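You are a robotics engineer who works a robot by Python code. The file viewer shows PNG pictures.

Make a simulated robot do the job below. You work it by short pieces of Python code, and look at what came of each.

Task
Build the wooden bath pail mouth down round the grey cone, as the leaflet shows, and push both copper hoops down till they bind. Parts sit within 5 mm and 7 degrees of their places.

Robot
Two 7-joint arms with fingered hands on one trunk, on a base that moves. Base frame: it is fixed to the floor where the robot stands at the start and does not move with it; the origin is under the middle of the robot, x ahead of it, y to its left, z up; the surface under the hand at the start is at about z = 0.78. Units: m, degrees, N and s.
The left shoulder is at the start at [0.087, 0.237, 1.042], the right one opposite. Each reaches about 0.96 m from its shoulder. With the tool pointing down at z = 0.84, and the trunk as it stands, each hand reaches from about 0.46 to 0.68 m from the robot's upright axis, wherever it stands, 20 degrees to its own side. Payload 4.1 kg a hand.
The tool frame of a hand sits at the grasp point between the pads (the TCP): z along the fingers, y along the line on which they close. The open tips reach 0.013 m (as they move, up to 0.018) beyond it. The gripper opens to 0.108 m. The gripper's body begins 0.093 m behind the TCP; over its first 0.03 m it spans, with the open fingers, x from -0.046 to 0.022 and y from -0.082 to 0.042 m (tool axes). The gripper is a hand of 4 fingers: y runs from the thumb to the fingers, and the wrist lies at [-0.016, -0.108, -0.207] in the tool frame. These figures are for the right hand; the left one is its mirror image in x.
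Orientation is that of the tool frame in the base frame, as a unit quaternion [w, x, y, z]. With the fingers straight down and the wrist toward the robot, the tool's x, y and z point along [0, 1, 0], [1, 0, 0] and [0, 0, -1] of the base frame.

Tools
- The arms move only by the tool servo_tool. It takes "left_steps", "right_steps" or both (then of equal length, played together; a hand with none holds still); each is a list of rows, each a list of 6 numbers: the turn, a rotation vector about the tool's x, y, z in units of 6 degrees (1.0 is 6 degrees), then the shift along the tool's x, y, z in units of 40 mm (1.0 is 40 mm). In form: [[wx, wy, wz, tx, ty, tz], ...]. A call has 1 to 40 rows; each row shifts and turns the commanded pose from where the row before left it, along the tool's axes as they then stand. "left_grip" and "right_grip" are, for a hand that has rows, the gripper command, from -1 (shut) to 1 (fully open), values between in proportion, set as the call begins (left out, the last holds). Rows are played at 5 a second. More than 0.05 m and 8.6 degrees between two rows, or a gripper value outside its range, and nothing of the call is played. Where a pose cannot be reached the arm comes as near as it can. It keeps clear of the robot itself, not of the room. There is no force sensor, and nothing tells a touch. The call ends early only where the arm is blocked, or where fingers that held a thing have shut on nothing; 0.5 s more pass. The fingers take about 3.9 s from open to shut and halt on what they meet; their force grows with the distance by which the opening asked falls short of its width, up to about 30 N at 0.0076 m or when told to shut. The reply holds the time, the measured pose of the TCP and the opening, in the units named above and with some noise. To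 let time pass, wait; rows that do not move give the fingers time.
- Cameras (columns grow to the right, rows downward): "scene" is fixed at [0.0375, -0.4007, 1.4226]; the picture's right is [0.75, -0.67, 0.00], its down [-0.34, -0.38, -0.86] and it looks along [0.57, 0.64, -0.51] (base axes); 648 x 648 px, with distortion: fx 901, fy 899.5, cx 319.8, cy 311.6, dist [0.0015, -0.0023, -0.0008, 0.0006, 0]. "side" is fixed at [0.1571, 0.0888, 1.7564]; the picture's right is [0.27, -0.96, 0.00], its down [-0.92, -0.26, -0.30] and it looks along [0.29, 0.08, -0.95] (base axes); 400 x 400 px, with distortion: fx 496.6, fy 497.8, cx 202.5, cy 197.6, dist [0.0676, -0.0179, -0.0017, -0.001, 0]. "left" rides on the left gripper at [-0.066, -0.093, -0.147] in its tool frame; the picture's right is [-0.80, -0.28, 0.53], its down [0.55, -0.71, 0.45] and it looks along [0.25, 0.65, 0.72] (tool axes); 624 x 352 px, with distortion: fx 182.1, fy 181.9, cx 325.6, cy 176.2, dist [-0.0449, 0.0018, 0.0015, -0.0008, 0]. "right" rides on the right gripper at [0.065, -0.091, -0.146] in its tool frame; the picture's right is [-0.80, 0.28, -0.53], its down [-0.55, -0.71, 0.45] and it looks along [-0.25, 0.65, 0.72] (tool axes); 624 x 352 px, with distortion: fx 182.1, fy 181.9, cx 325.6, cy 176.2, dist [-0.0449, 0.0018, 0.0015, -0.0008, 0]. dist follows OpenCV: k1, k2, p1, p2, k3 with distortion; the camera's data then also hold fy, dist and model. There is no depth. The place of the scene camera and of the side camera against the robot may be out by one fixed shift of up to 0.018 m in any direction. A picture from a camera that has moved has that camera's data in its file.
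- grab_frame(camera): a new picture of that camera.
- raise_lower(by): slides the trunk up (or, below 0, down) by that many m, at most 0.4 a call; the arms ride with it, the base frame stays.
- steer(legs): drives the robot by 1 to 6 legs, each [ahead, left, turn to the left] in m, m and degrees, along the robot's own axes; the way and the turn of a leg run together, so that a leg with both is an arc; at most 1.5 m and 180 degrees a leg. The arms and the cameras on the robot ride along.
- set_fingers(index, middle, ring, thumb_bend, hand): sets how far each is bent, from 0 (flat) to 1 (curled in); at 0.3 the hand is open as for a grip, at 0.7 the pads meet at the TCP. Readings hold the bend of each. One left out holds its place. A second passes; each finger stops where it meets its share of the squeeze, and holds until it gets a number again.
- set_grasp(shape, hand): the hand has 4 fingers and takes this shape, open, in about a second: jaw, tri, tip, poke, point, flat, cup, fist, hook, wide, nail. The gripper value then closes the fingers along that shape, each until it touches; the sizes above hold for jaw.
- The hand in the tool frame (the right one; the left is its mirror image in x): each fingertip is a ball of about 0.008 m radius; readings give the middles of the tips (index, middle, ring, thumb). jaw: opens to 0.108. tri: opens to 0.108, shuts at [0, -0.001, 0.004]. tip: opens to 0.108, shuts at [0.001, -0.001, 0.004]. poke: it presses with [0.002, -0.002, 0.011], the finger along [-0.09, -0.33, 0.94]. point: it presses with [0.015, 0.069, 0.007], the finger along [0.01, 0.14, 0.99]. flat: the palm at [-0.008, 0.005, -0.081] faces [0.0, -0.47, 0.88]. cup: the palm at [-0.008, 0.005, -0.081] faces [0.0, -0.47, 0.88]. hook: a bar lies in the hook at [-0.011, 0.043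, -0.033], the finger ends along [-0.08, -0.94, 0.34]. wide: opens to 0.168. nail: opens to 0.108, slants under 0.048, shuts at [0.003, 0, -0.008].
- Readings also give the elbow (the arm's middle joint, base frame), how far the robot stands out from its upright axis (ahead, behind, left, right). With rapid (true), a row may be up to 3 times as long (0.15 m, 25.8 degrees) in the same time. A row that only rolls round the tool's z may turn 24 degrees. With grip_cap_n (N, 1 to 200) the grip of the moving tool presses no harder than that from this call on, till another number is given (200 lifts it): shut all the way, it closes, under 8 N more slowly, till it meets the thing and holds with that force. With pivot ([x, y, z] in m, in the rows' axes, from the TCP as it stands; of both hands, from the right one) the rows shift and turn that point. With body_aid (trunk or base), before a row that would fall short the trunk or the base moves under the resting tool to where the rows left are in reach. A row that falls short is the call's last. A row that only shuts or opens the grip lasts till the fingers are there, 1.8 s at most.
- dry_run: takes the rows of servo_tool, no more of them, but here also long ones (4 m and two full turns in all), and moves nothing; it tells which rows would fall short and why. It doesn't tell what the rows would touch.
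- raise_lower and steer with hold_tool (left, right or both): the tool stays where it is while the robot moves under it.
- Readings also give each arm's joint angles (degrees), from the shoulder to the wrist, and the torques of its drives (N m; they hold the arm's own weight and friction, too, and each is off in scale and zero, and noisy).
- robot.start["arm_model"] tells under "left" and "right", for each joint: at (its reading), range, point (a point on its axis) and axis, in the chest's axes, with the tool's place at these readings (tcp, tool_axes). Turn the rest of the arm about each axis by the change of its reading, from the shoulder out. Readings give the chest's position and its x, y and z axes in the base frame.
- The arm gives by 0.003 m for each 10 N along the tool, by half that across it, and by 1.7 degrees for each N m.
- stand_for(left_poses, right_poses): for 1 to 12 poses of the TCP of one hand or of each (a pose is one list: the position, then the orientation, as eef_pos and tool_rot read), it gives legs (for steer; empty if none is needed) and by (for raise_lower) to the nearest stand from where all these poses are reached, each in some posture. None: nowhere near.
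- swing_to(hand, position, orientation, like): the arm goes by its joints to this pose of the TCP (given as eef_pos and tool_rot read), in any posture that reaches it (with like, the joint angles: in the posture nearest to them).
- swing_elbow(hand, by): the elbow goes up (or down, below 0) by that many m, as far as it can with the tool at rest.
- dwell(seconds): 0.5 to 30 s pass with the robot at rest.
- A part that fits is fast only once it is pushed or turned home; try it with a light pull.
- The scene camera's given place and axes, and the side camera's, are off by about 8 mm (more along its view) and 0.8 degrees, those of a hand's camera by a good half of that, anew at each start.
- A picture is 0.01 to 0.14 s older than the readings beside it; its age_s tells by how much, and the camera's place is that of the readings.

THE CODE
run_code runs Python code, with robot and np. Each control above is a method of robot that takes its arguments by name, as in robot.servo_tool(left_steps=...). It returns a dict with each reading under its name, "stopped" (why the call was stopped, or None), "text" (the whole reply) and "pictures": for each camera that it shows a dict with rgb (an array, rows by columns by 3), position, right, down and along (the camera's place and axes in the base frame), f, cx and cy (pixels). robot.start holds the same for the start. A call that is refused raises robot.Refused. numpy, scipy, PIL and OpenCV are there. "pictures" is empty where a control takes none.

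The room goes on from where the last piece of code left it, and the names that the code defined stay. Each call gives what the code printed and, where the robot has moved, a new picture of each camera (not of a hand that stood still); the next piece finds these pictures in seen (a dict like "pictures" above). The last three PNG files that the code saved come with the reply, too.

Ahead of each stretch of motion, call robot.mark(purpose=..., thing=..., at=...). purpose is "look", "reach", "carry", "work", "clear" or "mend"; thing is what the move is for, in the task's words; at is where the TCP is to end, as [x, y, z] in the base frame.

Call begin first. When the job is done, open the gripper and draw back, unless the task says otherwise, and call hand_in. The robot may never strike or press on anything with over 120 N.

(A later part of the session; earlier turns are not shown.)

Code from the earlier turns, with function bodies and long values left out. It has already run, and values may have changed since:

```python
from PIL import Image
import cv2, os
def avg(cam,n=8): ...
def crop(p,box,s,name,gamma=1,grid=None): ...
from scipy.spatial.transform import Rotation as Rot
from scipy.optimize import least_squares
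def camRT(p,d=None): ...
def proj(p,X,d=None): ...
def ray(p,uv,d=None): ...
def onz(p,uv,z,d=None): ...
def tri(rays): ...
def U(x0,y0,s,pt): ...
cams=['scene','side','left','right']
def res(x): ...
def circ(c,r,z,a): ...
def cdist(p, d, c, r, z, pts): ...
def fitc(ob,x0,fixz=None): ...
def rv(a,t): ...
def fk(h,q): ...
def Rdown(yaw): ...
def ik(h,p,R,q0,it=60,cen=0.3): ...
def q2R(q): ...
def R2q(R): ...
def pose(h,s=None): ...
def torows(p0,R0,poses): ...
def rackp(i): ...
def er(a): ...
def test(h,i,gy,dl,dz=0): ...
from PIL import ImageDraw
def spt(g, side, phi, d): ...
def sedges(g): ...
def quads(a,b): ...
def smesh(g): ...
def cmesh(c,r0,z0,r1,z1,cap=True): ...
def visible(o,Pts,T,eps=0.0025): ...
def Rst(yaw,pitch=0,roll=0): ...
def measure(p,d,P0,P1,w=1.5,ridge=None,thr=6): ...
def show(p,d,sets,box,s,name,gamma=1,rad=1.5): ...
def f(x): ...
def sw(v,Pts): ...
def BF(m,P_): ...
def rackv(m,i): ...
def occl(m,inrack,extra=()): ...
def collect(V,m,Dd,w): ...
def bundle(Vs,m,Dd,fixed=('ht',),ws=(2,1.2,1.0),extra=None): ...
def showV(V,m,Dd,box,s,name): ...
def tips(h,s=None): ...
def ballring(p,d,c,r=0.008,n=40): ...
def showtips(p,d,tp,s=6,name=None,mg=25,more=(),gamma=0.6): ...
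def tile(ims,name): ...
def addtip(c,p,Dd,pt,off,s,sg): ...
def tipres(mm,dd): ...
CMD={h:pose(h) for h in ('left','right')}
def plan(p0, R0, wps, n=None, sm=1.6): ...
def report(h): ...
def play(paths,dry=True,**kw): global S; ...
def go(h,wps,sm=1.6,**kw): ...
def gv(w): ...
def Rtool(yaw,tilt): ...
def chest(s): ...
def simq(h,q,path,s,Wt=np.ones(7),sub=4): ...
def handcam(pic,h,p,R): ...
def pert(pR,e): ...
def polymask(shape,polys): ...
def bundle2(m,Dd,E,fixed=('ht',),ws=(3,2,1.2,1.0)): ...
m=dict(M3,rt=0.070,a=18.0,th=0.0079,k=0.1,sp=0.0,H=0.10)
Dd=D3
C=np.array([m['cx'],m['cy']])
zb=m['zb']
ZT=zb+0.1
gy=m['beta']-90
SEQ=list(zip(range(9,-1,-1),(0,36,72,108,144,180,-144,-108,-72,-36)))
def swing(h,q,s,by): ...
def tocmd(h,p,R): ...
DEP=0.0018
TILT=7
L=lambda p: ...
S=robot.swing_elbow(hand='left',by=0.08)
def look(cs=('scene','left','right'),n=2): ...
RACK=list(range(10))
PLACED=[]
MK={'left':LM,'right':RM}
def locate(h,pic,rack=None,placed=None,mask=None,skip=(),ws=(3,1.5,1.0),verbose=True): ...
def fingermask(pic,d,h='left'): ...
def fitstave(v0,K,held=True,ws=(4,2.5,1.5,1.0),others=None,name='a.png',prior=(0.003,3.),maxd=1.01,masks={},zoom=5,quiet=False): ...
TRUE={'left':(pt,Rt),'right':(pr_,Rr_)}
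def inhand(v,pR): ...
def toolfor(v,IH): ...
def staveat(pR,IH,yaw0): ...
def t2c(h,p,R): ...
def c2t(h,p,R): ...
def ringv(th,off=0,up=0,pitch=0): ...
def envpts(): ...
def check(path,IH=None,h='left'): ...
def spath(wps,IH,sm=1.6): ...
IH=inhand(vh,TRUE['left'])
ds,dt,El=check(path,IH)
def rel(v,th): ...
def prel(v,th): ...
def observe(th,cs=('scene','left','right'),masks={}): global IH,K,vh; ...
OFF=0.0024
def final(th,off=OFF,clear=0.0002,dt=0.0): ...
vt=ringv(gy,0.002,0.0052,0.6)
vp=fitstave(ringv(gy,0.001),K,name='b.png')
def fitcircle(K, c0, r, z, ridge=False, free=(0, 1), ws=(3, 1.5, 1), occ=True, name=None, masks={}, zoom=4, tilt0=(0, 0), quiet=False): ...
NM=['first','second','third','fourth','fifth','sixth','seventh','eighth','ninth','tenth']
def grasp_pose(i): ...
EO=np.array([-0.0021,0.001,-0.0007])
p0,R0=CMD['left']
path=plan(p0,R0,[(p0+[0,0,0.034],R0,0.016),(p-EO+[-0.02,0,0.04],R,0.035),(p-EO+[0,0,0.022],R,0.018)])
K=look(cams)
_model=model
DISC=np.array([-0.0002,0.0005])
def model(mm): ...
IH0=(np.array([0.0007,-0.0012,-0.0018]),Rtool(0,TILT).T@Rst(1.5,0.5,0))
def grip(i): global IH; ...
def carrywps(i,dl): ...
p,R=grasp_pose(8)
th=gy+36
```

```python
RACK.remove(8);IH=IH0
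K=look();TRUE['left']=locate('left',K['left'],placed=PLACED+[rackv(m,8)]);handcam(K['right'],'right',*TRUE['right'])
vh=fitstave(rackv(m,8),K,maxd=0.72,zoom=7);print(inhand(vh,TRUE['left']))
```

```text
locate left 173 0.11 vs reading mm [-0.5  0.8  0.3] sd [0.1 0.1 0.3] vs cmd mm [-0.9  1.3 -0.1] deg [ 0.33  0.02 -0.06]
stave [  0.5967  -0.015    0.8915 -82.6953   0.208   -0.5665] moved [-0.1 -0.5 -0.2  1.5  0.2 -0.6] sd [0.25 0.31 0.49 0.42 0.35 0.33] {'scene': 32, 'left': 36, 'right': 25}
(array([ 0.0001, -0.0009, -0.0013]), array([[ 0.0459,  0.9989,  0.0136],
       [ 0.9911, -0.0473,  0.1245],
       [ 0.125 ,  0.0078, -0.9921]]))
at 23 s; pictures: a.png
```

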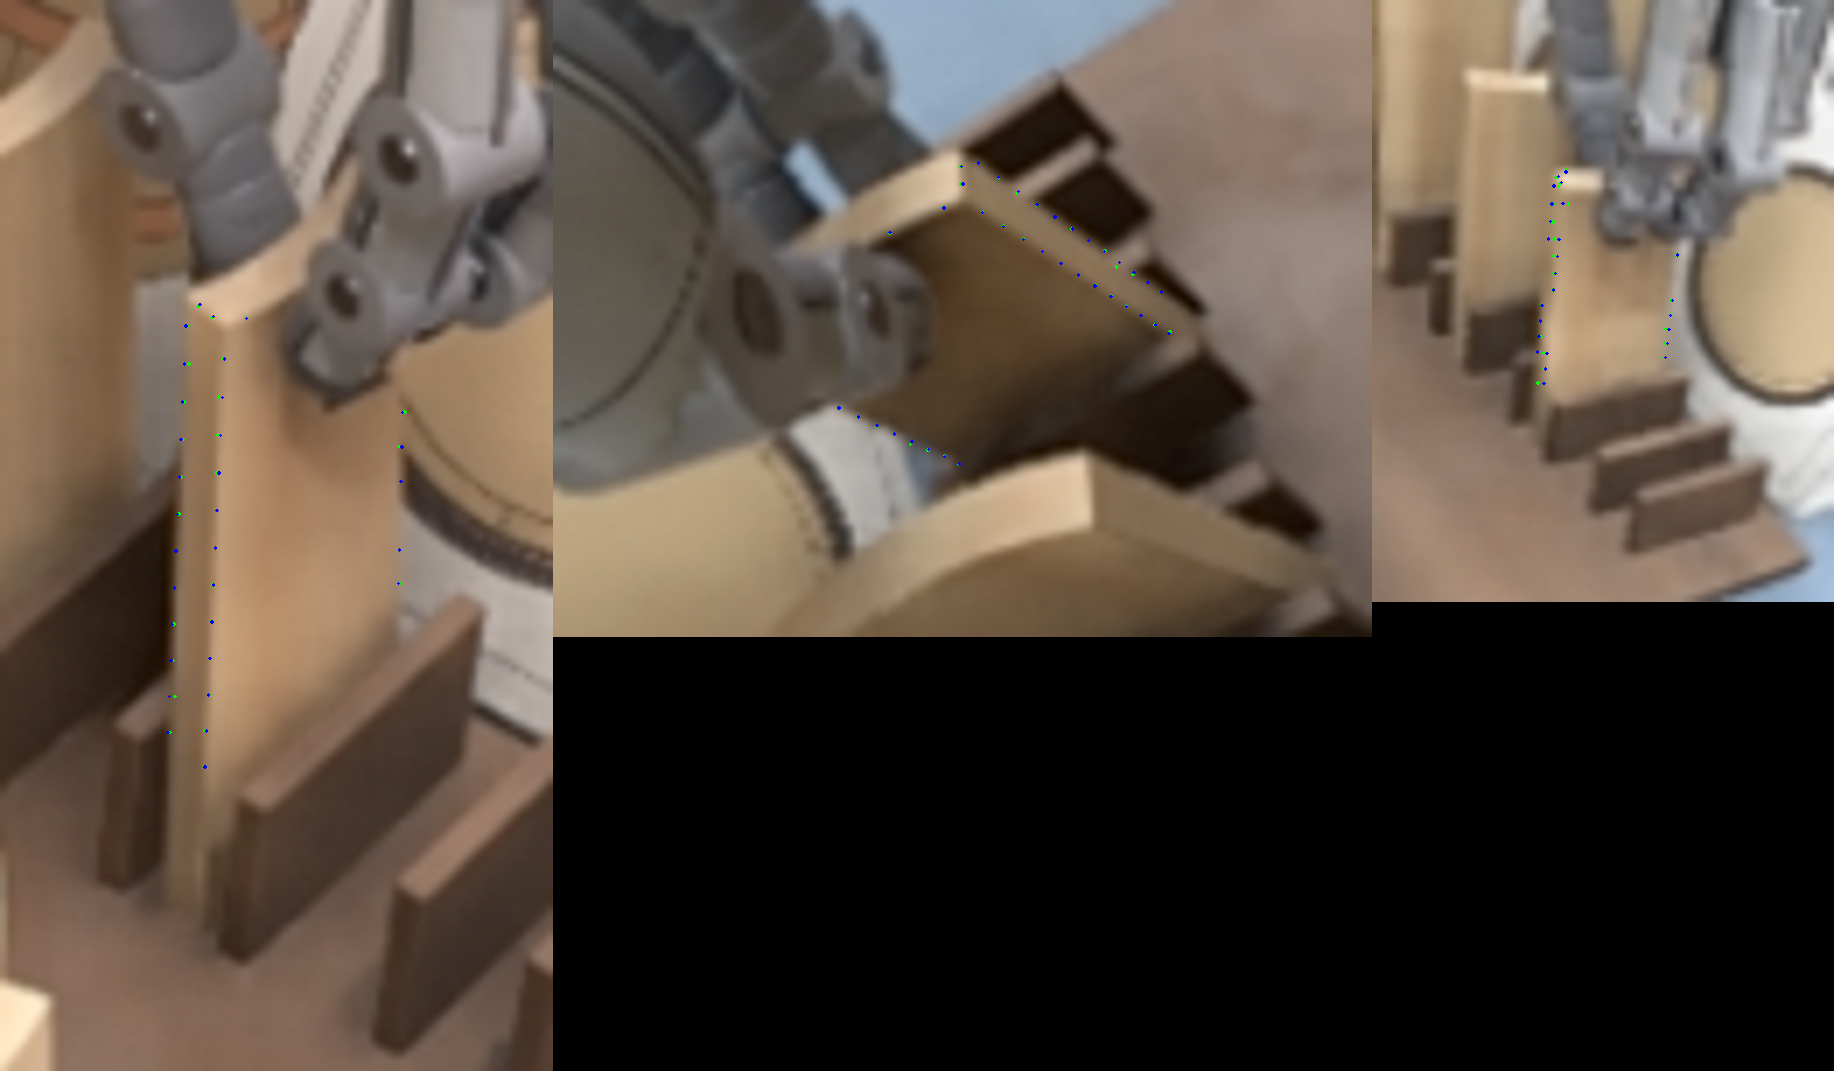

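```python
def grip(i):
    global IH,K,vh
    play({'left':[CMD['left']]},dry=False,left_grip=-1,grip_cap_n=8)
    RACK.remove(i);IH=IH0
    K=look(('scene','left'));TRUE['left']=locate('left',K['left'],placed=PLACED+[rackv(m,i)])
    vh=fitstave(rackv(m,i),K,maxd=0.72,name=None);IH=inhand(vh,TRUE['left']);print('in hand',IH[0]*1e3)
    tp=np.array(S['left_fingertips']);assert 0.018<tp[:2,1].mean()-tp[3,1]<0.025 and np.abs(IH[0]-IH0[0]).max()<0.0025
IH=inhand(vh,TRUE['left']);th=gy+36
path=spath(carrywps(8,36),IH);ds,dt,El=check(path,IH)
assert ds[4:].min()>0.003 and dt.min()>0.004
robot.mark(purpose='carry',thing='second stave',at=L(toolfor(ringv(th,OFF,0.008),IH)[0]))
play({'left':path});observe(th,cams)
```

```text
12 rows; stave clearance [ 2  2  2  7 15 14 14 20 25 15  6  4] tips [23 23 25 33 42 55 49 41 34 23 14 12] 
 elbow low [0.45 0.37 1.  ] q [ 71.  37. -62. 108.  50. -77. -10.] [ 77.  45. -51. 136.  96. -61.  60.] max dq 16.0
left t 26.0 stop None p [ 0.4882 -0.0726  0.9063] err mm [-2.3  1.7 -0.3] deg [ 0.13  0.09 -0.29] w 0.0026 
  q [74.3, 38.9, -62.3, 136.6, 50.4, -76.9, 60.6] tips [[-0.0101, 0.0082, 0.0037], [0.0094, 0.0069, 0.0036], [0.0267, -0.0042, -0.0703], [0.0002, -0.0118, 0.0033]] chest [0.0025, 0.0001, 1.0368]
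locate left 149 0.17 vs reading mm [-0.3 -0.1 -0.4] sd [0.3 0.2 0.2] vs cmd mm [-2.6  1.6 -0.7] deg [ 0.13  0.1  -0.24]
stave [  0.487   -0.0712   0.9079 -47.4703   0.4461  -0.802 ] moved [-0.3  0.6  0.8  0.9  0.5 -0.6] sd [0.27 0.24 0.39 0.4  0.21 0.38] {'scene': 28, 'side': 11, 'left': 14, 'right': 51}
{'top_r': 6.9, 'top_t': -0.9, 'foot_r': 6.2, 'foot_t': -2.2, 'z': 16.2, 'yaw': 0.8, 'pitch': 0.4, 'roll': -0.8}
thumb over disc mm 10.8 in hand [ 0.2408 -1.4923 -2.1241]
at 26 s; pictures: scene, left, side, a.png
```

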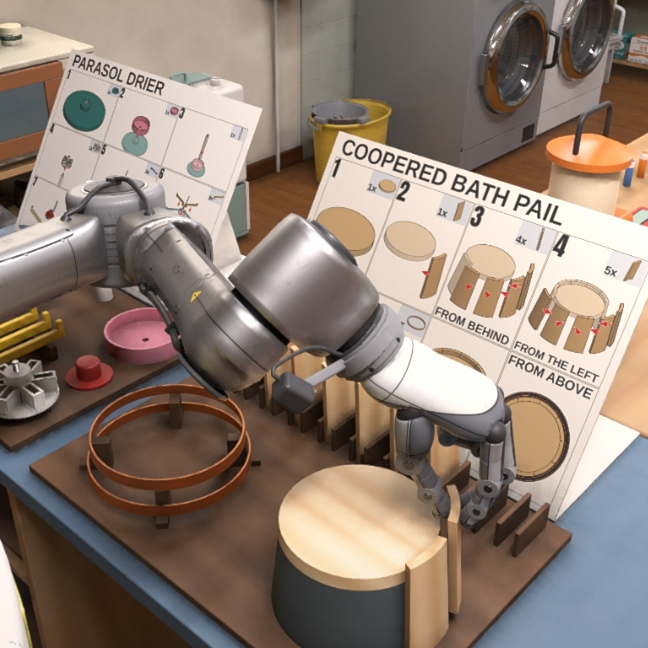

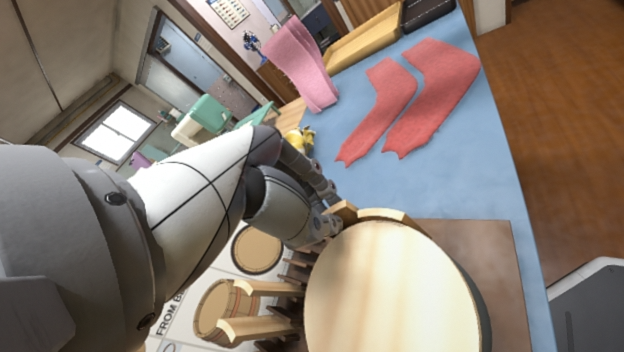

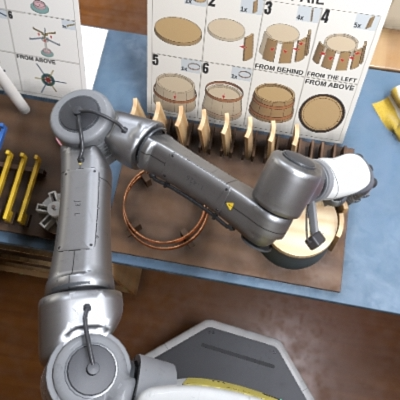

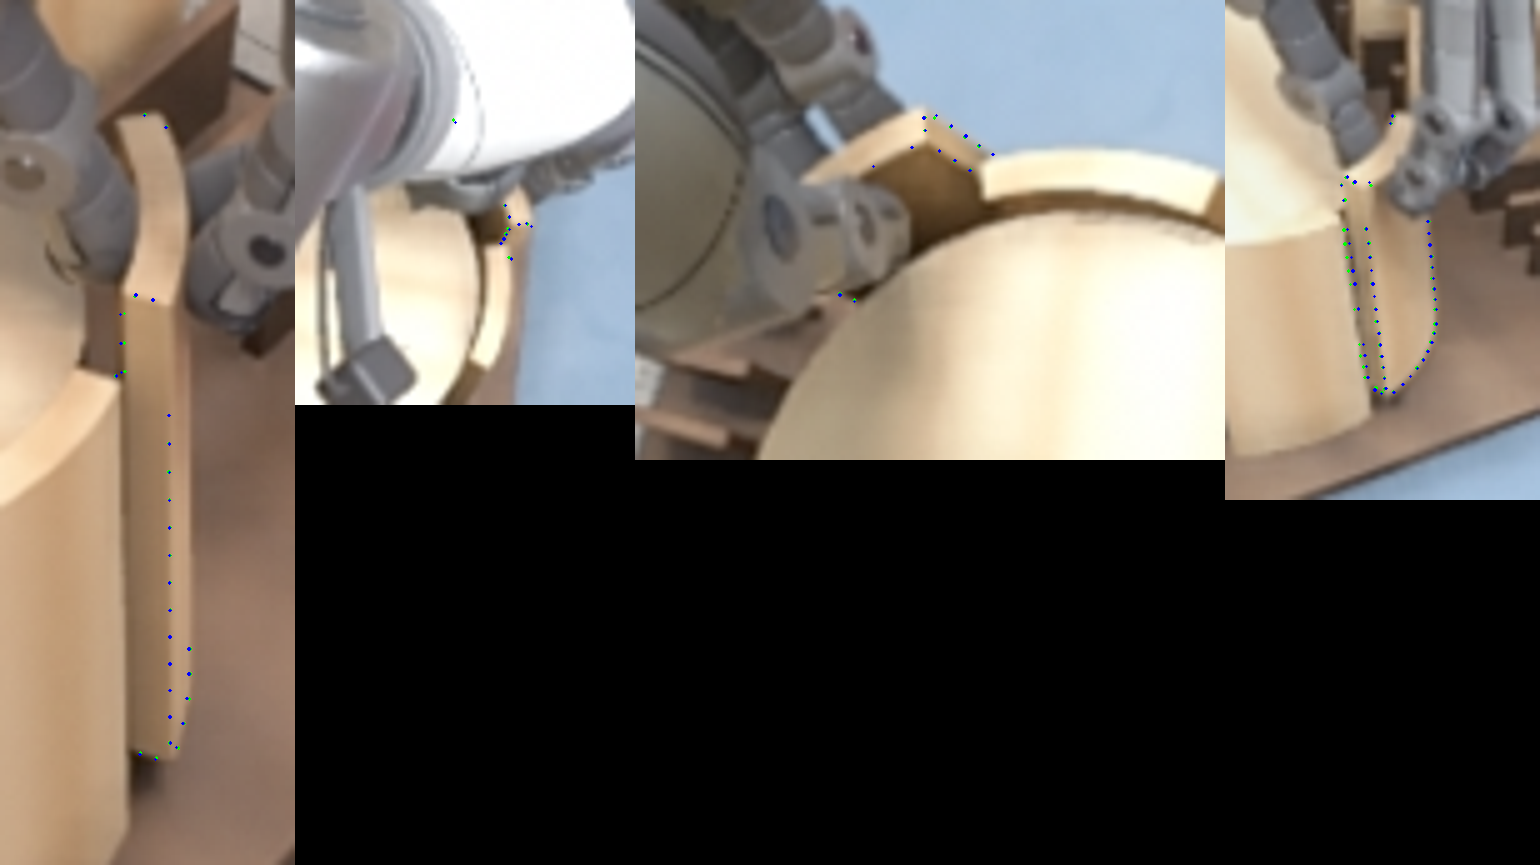

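```python
DT=-0.0005
def setdown(th,cs=('scene','left','right'),off=OFF,dt=None):
    vt=final(th,off,0.0040,DT if dt is None else dt)
    play({'left':spath([(vt,0.006)],IH)});observe(th,cs)
def release(k,th,cs=('scene','left','right')):
    global K
    robot.mark(purpose='clear',thing=NM[k]+' stave',at=L(CMD['left'][0]+[0,0,0.03]))
    play({'left':[CMD['left']]},dry=False,left_grip=gv(0.017))
    v0=vh.copy();v0[2]=ZT;v0[4:]=0
    K=look(cs);TRUE['left']=locate('left',K['left'],placed=PLACED+[v0])
    if 'right' in K: handcam(K['right'],'right',*TRUE['right'])
    vp=fitstave(v0,K,name='b.png',prior=([.003,.003,.0005],[3,1.5,0.3]));prel(vp,th);PLACED.append(vp)
setdown(th);r=rel(vh,th)
assert abs(r['top_t']+0.5)<1.2 and abs(r['foot_t']+0.5)<1.3 and r['foot_r']<4.5
release(1,th)
```

```text
left t 27.1 stop None p [ 0.4862 -0.0696  0.8993] err mm [-1.6  1.  -0.5] deg [0.27 0.36 0.16] w 0.0027 
  q [73.6, 39.0, -63.2, 137.4, 48.7, -77.0, 60.3] tips [[-0.0101, 0.0082, 0.0037], [0.0081, 0.0067, 0.0041], [0.0267, -0.0042, -0.0703], [0.0002, -0.0118, 0.0033]] chest [0.0026, 0.0001, 1.0368]
locate left 154 0.2 vs reading mm [-0.6 -0.4 -0.5] sd [0.3 0.2 0.2] vs cmd mm [-2.2  0.6 -1. ] deg [0.32 0.29 0.12]
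stave [  0.4845  -0.0683   0.9008 -47.4683  -0.3644   0.5262] moved [-0.2  0.2  0.   0.4 -0.6  0.5] sd [0.31 0.28 0.48 0.44 0.18 0.46] {'scene': 29, 'left': 8, 'right': 41}
{'top_r': 3.2, 'top_t': -0.9, 'foot_r': 3.8, 'foot_t': 0.2, 'z': 9.2, 'yaw': 0.8, 'pitch': -0.4, 'roll': 0.5}
thumb over disc mm 3.7 in hand [ 0.1937 -1.7615 -2.2096]
left t 28.6 stop None p [ 0.4857 -0.0692  0.8998] err mm [-2.1  1.4 -0. ] deg [0.38 0.4  0.16] w 0.0191 
  q [73.6, 39.1, -63.1, 137.5, 48.8, -77.0, 60.3] tips [[-0.0102, 0.0153, 0.0043], [0.0099, 0.0162, 0.0038], [0.0284, -0.0075, -0.0615], [0.0017, -0.0202, 0.0039]] chest [0.0025, 0.0002, 1.0368]
locate left 153 0.18 vs reading mm [-0.5 -0.3 -0.5] sd [0.3 0.1 0.2] vs cmd mm [-2.6  1.1 -0.6] deg [0.34 0.36 0.12]
stave [  0.4824  -0.0667   0.8914 -47.8155   0.2059   0.0218] moved [-2.1  1.6 -0.2 -0.3  0.2  0. ] sd [0.25 0.23 0.26 0.43 0.15 0.25] {'scene': 23, 'left': 13, 'right': 46}
{'top_r': 0.5, 'top_t': -1.4, 'foot_r': 0.2, 'foot_t': -1.3, 'z': -0.2, 'yaw': 0.4, 'pitch': 0.2, 'roll': 0.0}
at 29 s; pictures: scene, left, side, a.png, b.png
```

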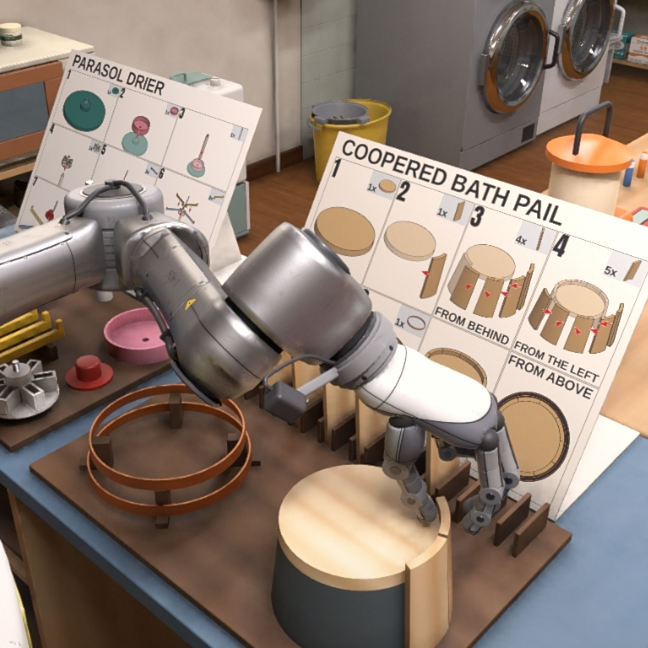

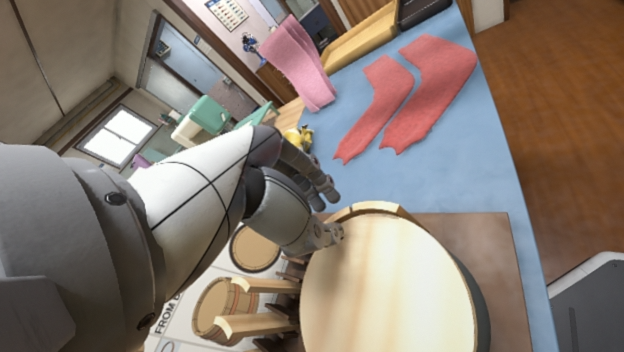

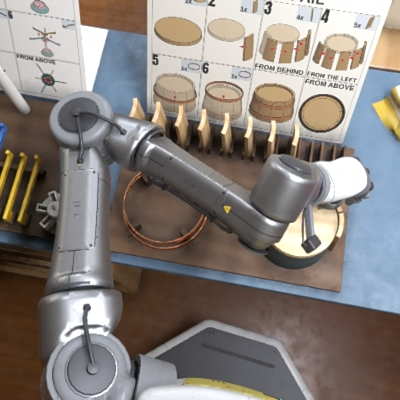

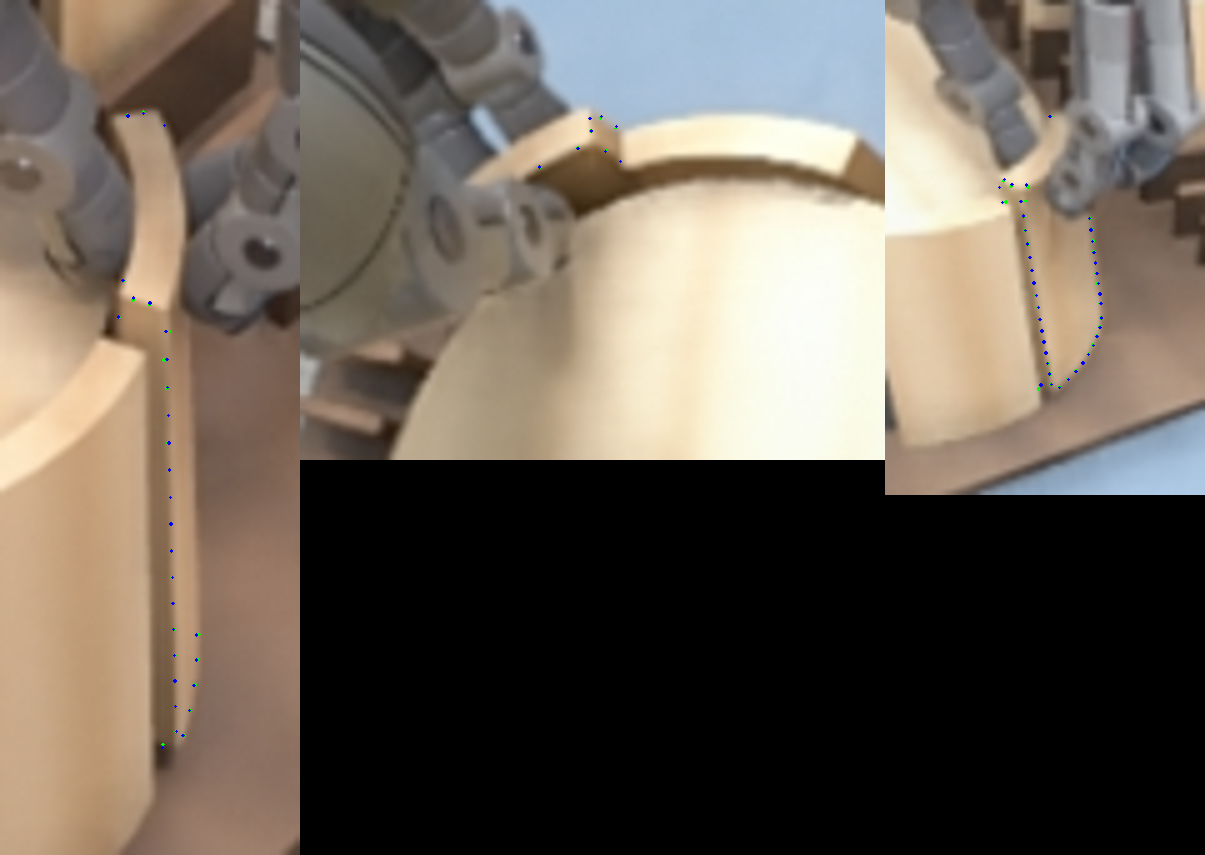

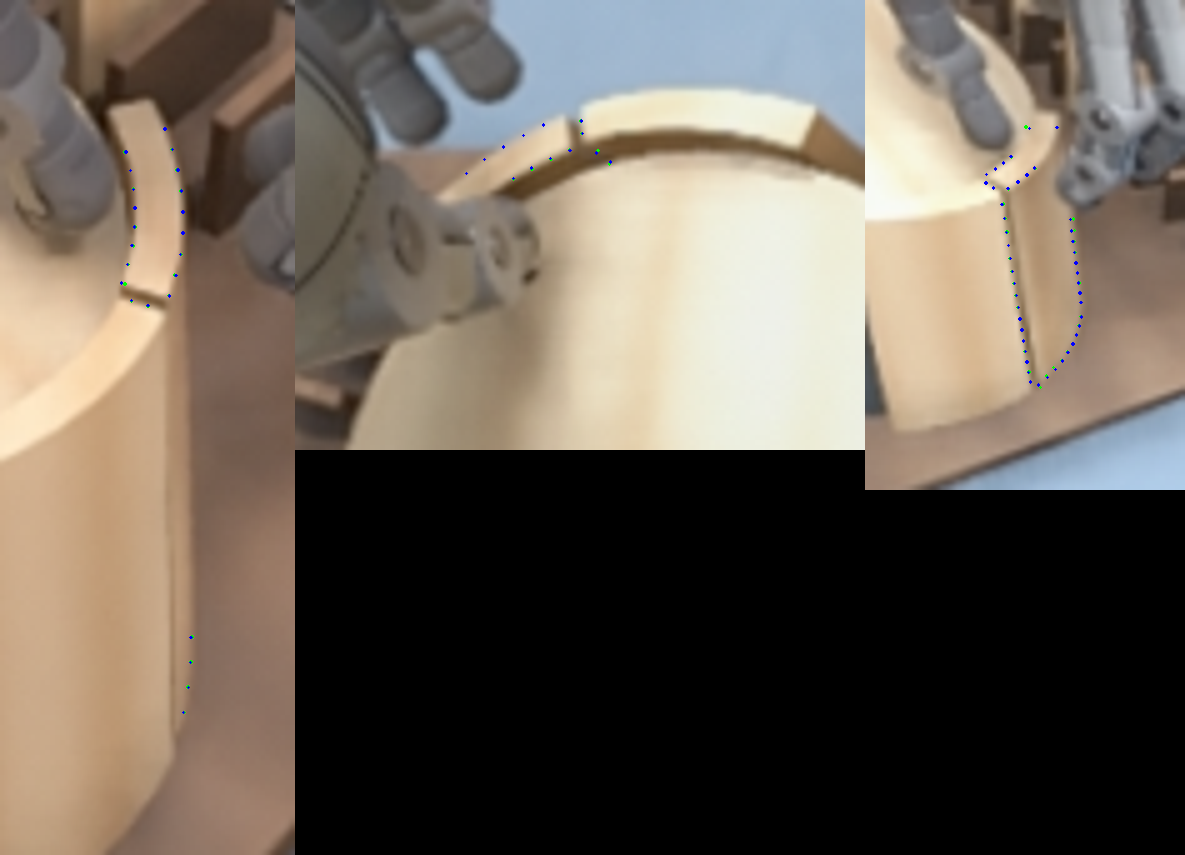

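```python
EO=np.array([-0.0010,0.0013,-0.0002]);ER=Rot.from_rotvec(np.radians([0.3,0.08,0])).as_matrix()
def reachpath(i,dl_prev,via=()):
    p,R=grasp_pose(i);p=p-EO;R=ER.T@R;p0,R0=CMD['left']
    w=[(p0+[0,0,0.028],R0,0.014)]+list(via)+[(p+[-0.006,0,0.036],R,0.035),(p+[0,0,0.014],R,0.016),(p,R,0.010)]
    return plan(p0,R0,w)
_sedges=sedges
def refit(j,K,name=None,skip=None,zoom=4):
    global sedges
    th=gy+SEQ[j][1]
    if skip is None: skip=([-1] if j>0 or len(PLACED)==10 else [])+([1] if j<len(PLACED)-1 or len(PLACED)==10 else [])
    def se(g):
        a,b=_sedges(g)
        if g is not m: return a,b
        f=np.degrees(np.arctan2(a[:,1],a[:,0]+g['rt']))/g['a'];k=np.ones(len(a),bool)
        for s_ in skip: k&=f*s_<0.95
        return a[k],b[k]
    sedges=se
    try:
        v0=PLACED[j].copy();v0[2]=ZT;v0[5]=0
        PLACED[j]=fitstave(v0,K,held=False,ws=(2,1.2,1),others=PLACED[:j]+PLACED[j+1:],name=name,prior=([.002,.002,.0004],[3,1.5,0.2]),zoom=zoom,quiet=True)
    finally: sedges=_sedges
    print(j,end=' ');prel(PLACED[j],th)
def reach(k,via=()):
    global K
    i=SEQ[k][0];path=reachpath(i,SEQ[k-1][1],via);ds,dt,El=check(path)
    assert dt.min()>0.002 and El[:,2].min()>0.96
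    robot.mark(purpose='reach',thing=NM[k]+' stave',at=L(grasp_pose(i)[0]))
    play({'left':path},left_grip=gv(0.026))
    K=look(cams);TRUE['left']=locate('left',K['left']);TRUE['right']=locate('right',K['right'],verbose=False)
    e=TRUE['left'][0]-grasp_pose(i)[0];print('grasp error mm',(e*1e3).round(1))
    refit(0,K);refit(k-1,K,'c.png')
    assert np.abs(e[:2]).max()<0.0022 and abs(e[2])<0.0015
    grip(i)
reach(2)
th=gy+72
v_=staveat(c2t('left',*CMD['left']),IH,gy)
path=spath([(v_+[0,0.003,0.046,0,0,0],0.015),(np.r_[0.555,-0.01,ZT+0.042,gy+20,0,0],0.028),(ringv(th,0.028,0.032),0.028),(ringv(th,0.011,0.016),0.014)],IH);ds,dt,El=check(path,IH)
```

```text
11 rows; stave clearance [] tips [ 4  7 16 21 29 26 19 14  6  6  6] 
 elbow low [0.44 0.37 1.  ] q [ 71.  39. -63. 111.  49. -77. -14.] [ 76.  52. -52. 136. 101. -58.  60.] max dq 18.0
left t 31.1 stop None p [0.5924 0.027  0.8893] err mm [-0.9 -0.4 -0.9] deg [ 0.07  0.13 -0.06] w 0.0265 
  q [70.3, 50.9, -52.5, 112.4, 98.2, -60.3, -13.1] tips [[-0.0092, 0.0204, 0.0039], [0.0103, 0.021, 0.0045], [0.0264, -0.0083, -0.0599], [0.001, -0.0218, 0.0028]] chest [0.0029, 0.0007, 1.0368]
locate left 218 0.1 vs reading mm [-0.4  0.9  1.2] sd [0.1 0.1 0.3] vs cmd mm [-1.3  0.6  0.2] deg [0.21 0.05 0.01]
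grasp error mm [-0.3 -0.7  0.4]
0 {'top_r': 1.1, 'top_t': -0.8, 'foot_r': 0.6, 'foot_t': -1.0, 'z': -0.3, 'yaw': -2.6, 'pitch': 0.3, 'roll': 0.1}
1 {'top_r': 0.4, 'top_t': 2.1, 'foot_r': 0.2, 'foot_t': 2.7, 'z': -0.1, 'yaw': 3.0, 'pitch': 0.1, 'roll': 0.0}
left t 32.8 stop None p [0.5912 0.0274 0.8907] err mm [-2.1  0.   0.5] deg [ 0.19  0.02 -0.05] w 0.0033 
  q [70.2, 51.0, -52.5, 112.5, 98.1, -60.3, -13.0] tips [[-0.0081, 0.0077, 0.0042], [0.0092, 0.0071, 0.0042], [0.0266, -0.0084, -0.0655], [0.0002, -0.0116, 0.0026]] chest [0.0028, 0.0006, 1.0368]
locate left 201 0.1 vs reading mm [-0.1  0.8 -0.4] sd [0.1 0.1 0.2] vs cmd mm [-2.2  0.8  0.1] deg [ 0.29 -0.06  0.04]
stave [  0.5914   0.0302   0.8923 -82.7892  -0.3285  -0.342 ] moved [-1.  -0.   0.6  1.4 -0.3 -0.3] sd [0.25 0.39 0.73 0.41 0.4  0.33] {'scene': 32, 'left': 35}
in hand [ 0.4491 -1.7232 -2.2071]
16 rows; stave clearance [ 2  3  3  9 17 17 15 14 13 13 13 15 19 16  8  4] tips [23 23 26 34 44 56 57 52 48 44 41 37 32 24 15 12] 
 elbow low [0.41 0.44 1.02] q [  71.   37.  -68.  111.   45. -100.  -14.] [ 80.  52. -51. 136. 101. -58.  93.] max dq 16.0
at 33 s; pictures: scene, left, side, c.png
```

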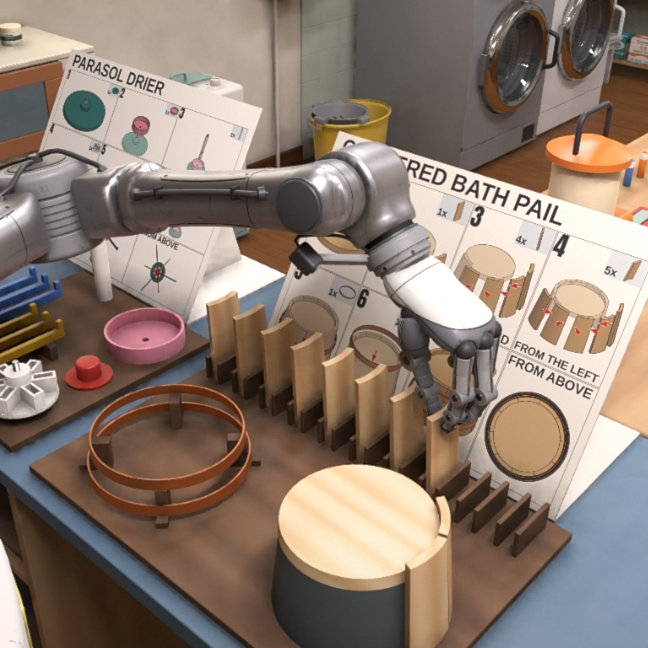

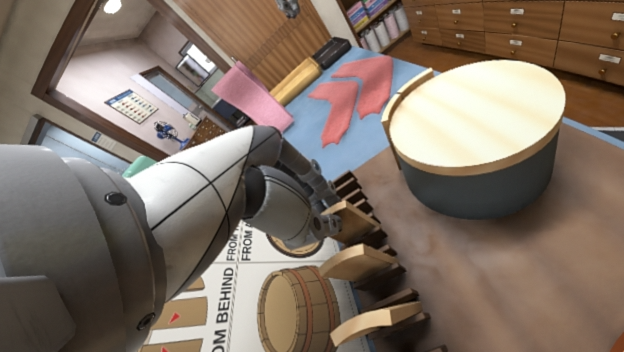

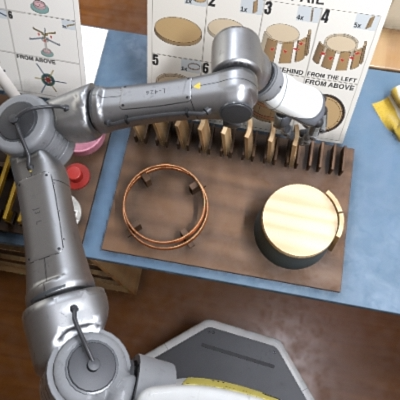

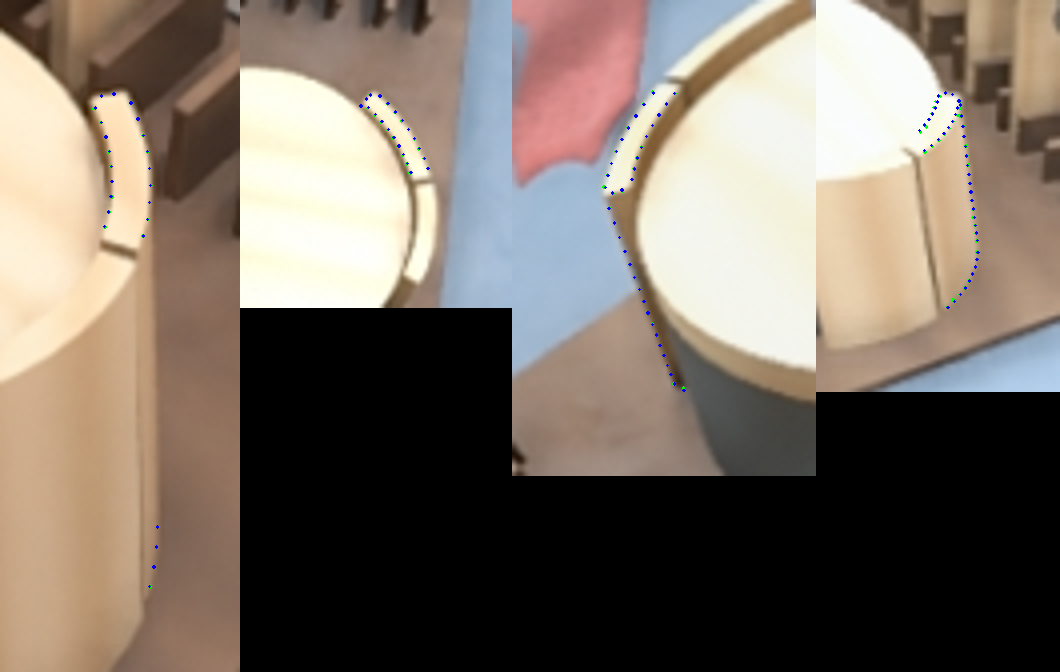

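```python
def ringt(th,off,up,t): 
    v=ringv(th,off,up);v[:3]+=t*er(th+90);return v
path=spath([(v_+[0,0.003,0.046,0,0,0],0.015),(np.r_[0.555,0.0,ZT+0.042,gy+20,0,0],0.028),(ringt(th,0.026,0.032,0.016),0.028),(ringt(th,0.0105,0.015,0.009),0.014)],IH);ds,dt,El=check(path,IH)
assert ds[4:].min()>0.004 and dt.min()>0.004
robot.mark(purpose='carry',thing='third stave',at=L(toolfor(ringv(th,OFF,0.008),IH)[0]))
play({'left':path});observe(th)
```

```text
16 rows; stave clearance [ 2  3  3 10 18 17 15 14 13 12 11 12 16 19 12  9] tips [23 23 26 34 43 52 58 53 49 45 41 37 34 25 15 11] 
 elbow low [0.41 0.44 1.02] q [ 71.  38. -67. 111.  45. -99. -14.] [ 79.  52. -51. 137. 101. -58.  93.] max dq 16.0
left t 36.7 stop None p [ 0.5193 -0.0226  0.9037] err mm [-1.7  0.6 -0.9] deg [0.38 0.13 0.06] w 0.0028 
  q [79.4, 38.3, -67.6, 137.6, 46.1, -99.8, 93.7] tips [[-0.0081, 0.0077, 0.0042], [0.0092, 0.0071, 0.0042], [0.0272, -0.0039, -0.0707], [0.0002, -0.0116, 0.0026]] chest [0.0034, -0.0014, 1.0339]
locate left 265 0.11 vs reading mm [ 0.1 -0.2  0.3] sd [0.3 0.2 0.2] vs cmd mm [-1.6  0.4 -0.6] deg [ 0.39  0.09 -0.01]
stave [  0.518   -0.0219   0.9058 -12.3768   0.8978   0.1416] moved [ 0.4 -0.  -0.2 -0.1  0.7  0.1] sd [0.51 0.27 0.74 0.86 0.4  0.54] {'scene': 17, 'left': 19, 'right': 30}
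{'top_r': 11.6, 'top_t': 8.7, 'foot_r': 10.0, 'foot_t': 8.9, 'z': 14.2, 'yaw': -0.1, 'pitch': 0.9, 'roll': 0.1}
thumb over disc mm 9.7 in hand [ 0.5044 -1.3422 -1.9972]
at 37 s; pictures: scene, left, side, a.png
```

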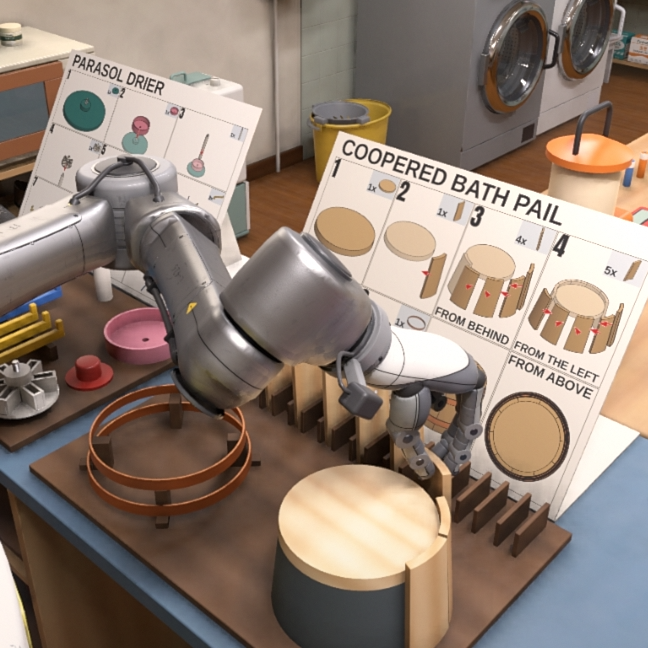

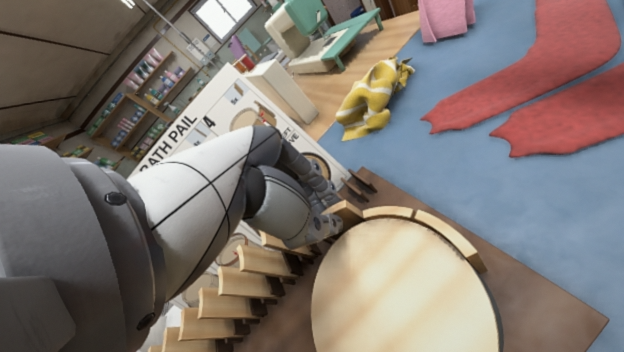

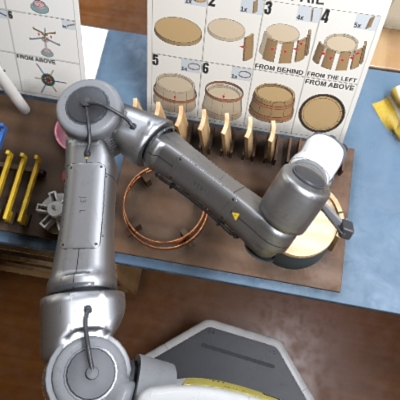

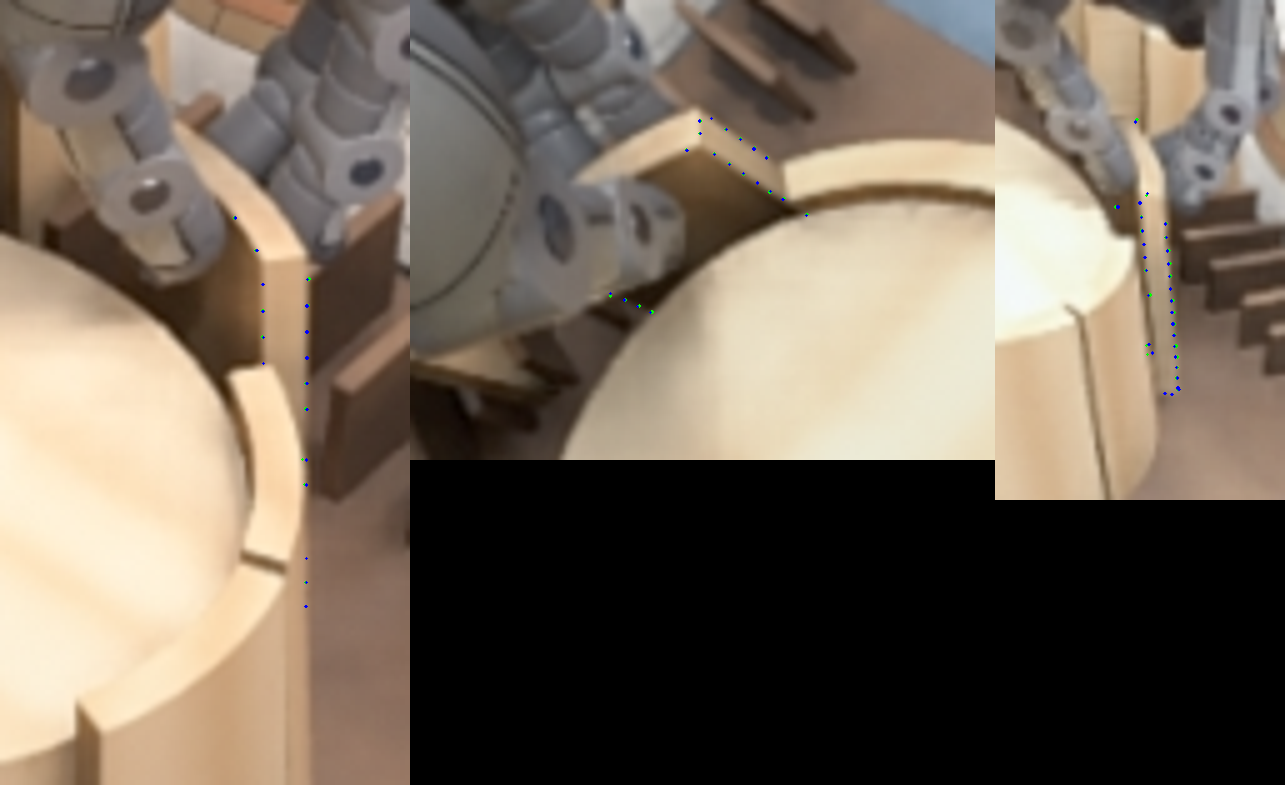

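```python
def topview(K,name='c.png',z=None,res=0.00025,half=0.095):
    z=ZT if z is None else z;g=np.arange(-half,half,res);uu,vv=np.meshgrid(g,g)
    W=np.r_[C,z]+(-vv.reshape(-1,1))*er(m['beta'])+(-uu.reshape(-1,1))*er(m['beta']+90);ims=[]
    for c in K:
        uv=proj(K[c],W,Dd[c]).reshape(*uu.shape,2).astype(np.float32)
        a=np.clip(cv2.remap(K[c]['rgb'].astype(np.float32),uv[...,0],uv[...,1],cv2.INTER_CUBIC),0,255)
        im=Image.fromarray(((a/255)**1.5*255).astype(np.uint8));d=ImageDraw.Draw(im);o=half/res
        for k in range(10):
            a=np.radians(36*k);e=np.array([np.sin(a),-np.cos(a)])/res
            for r0,r1 in((0.060,0.0645),(0.0765,0.081)): d.line([*(o+r0*e),*(o+r1*e)],fill='blue')
        for r in(0.0663,0.0743):
            for a in np.radians(np.arange(1.5,360,3)): d.point((o+r/res*np.cos(a),o+r/res*np.sin(a)),fill='blue')
        ims.append(im)
    tile(ims,name)
def setdown(th,cs=('scene','left','right'),off=0.0014,dt=-0.0009,side=0.005):
    vt=final(th,off,0.0038,dt);v1=vt.copy();v1[:3]+=side*er(th+90)+0.003*er(th)+[0,0,0.0008]
    play({'left':spath([(v1,0.007),(vt,0.003)],IH)});observe(th,cs)
setdown(th);refit(1,K);topview({c:K[c] for c in('scene','left')})
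```

```text
left t 38.4 stop None p [ 0.509  -0.0301  0.8982] err mm [ 0.   0.3 -0.6] deg [ 0.06  0.32 -0.28] w 0.0029 
  q [79.0, 36.7, -68.8, 139.0, 44.0, -101.4, 96.0] tips [[-0.0081, 0.0077, 0.0042], [0.0092, 0.0071, 0.0042], [0.0272, -0.0039, -0.0707], [0.0002, -0.0116, 0.0026]] chest [0.0035, -0.0015, 1.0339]
locate left 233 0.11 vs reading mm [-1.  -0.5 -0. ] sd [0.3 0.2 0.2] vs cmd mm [-1.  -0.2 -0.7] deg [ 0.13  0.27 -0.13]
stave [  0.5064  -0.0296   0.8998 -11.7848  -0.4196  -0.0321] moved [-0.1  0.1 -0.2  0.6 -0.5  0.3] sd [0.75 0.39 0.82 1.6  0.69 0.96] {'scene': 8, 'left': 6, 'right': 17}
{'top_r': 1.9, 'top_t': -1.2, 'foot_r': 2.6, 'foot_t': -1.1, 'z': 8.2, 'yaw': 0.4, 'pitch': -0.4, 'roll': -0.0}
thumb over disc mm 3.8 in hand [ 0.592  -1.5107 -1.8479]
1 {'top_r': 1.2, 'top_t': 1.4, 'foot_r': 0.6, 'foot_t': 1.8, 'z': -0.2, 'yaw': 2.5, 'pitch': 0.3, 'roll': -0.0}
at 38 s; pictures: scene, left, side, a.png, c.png
```

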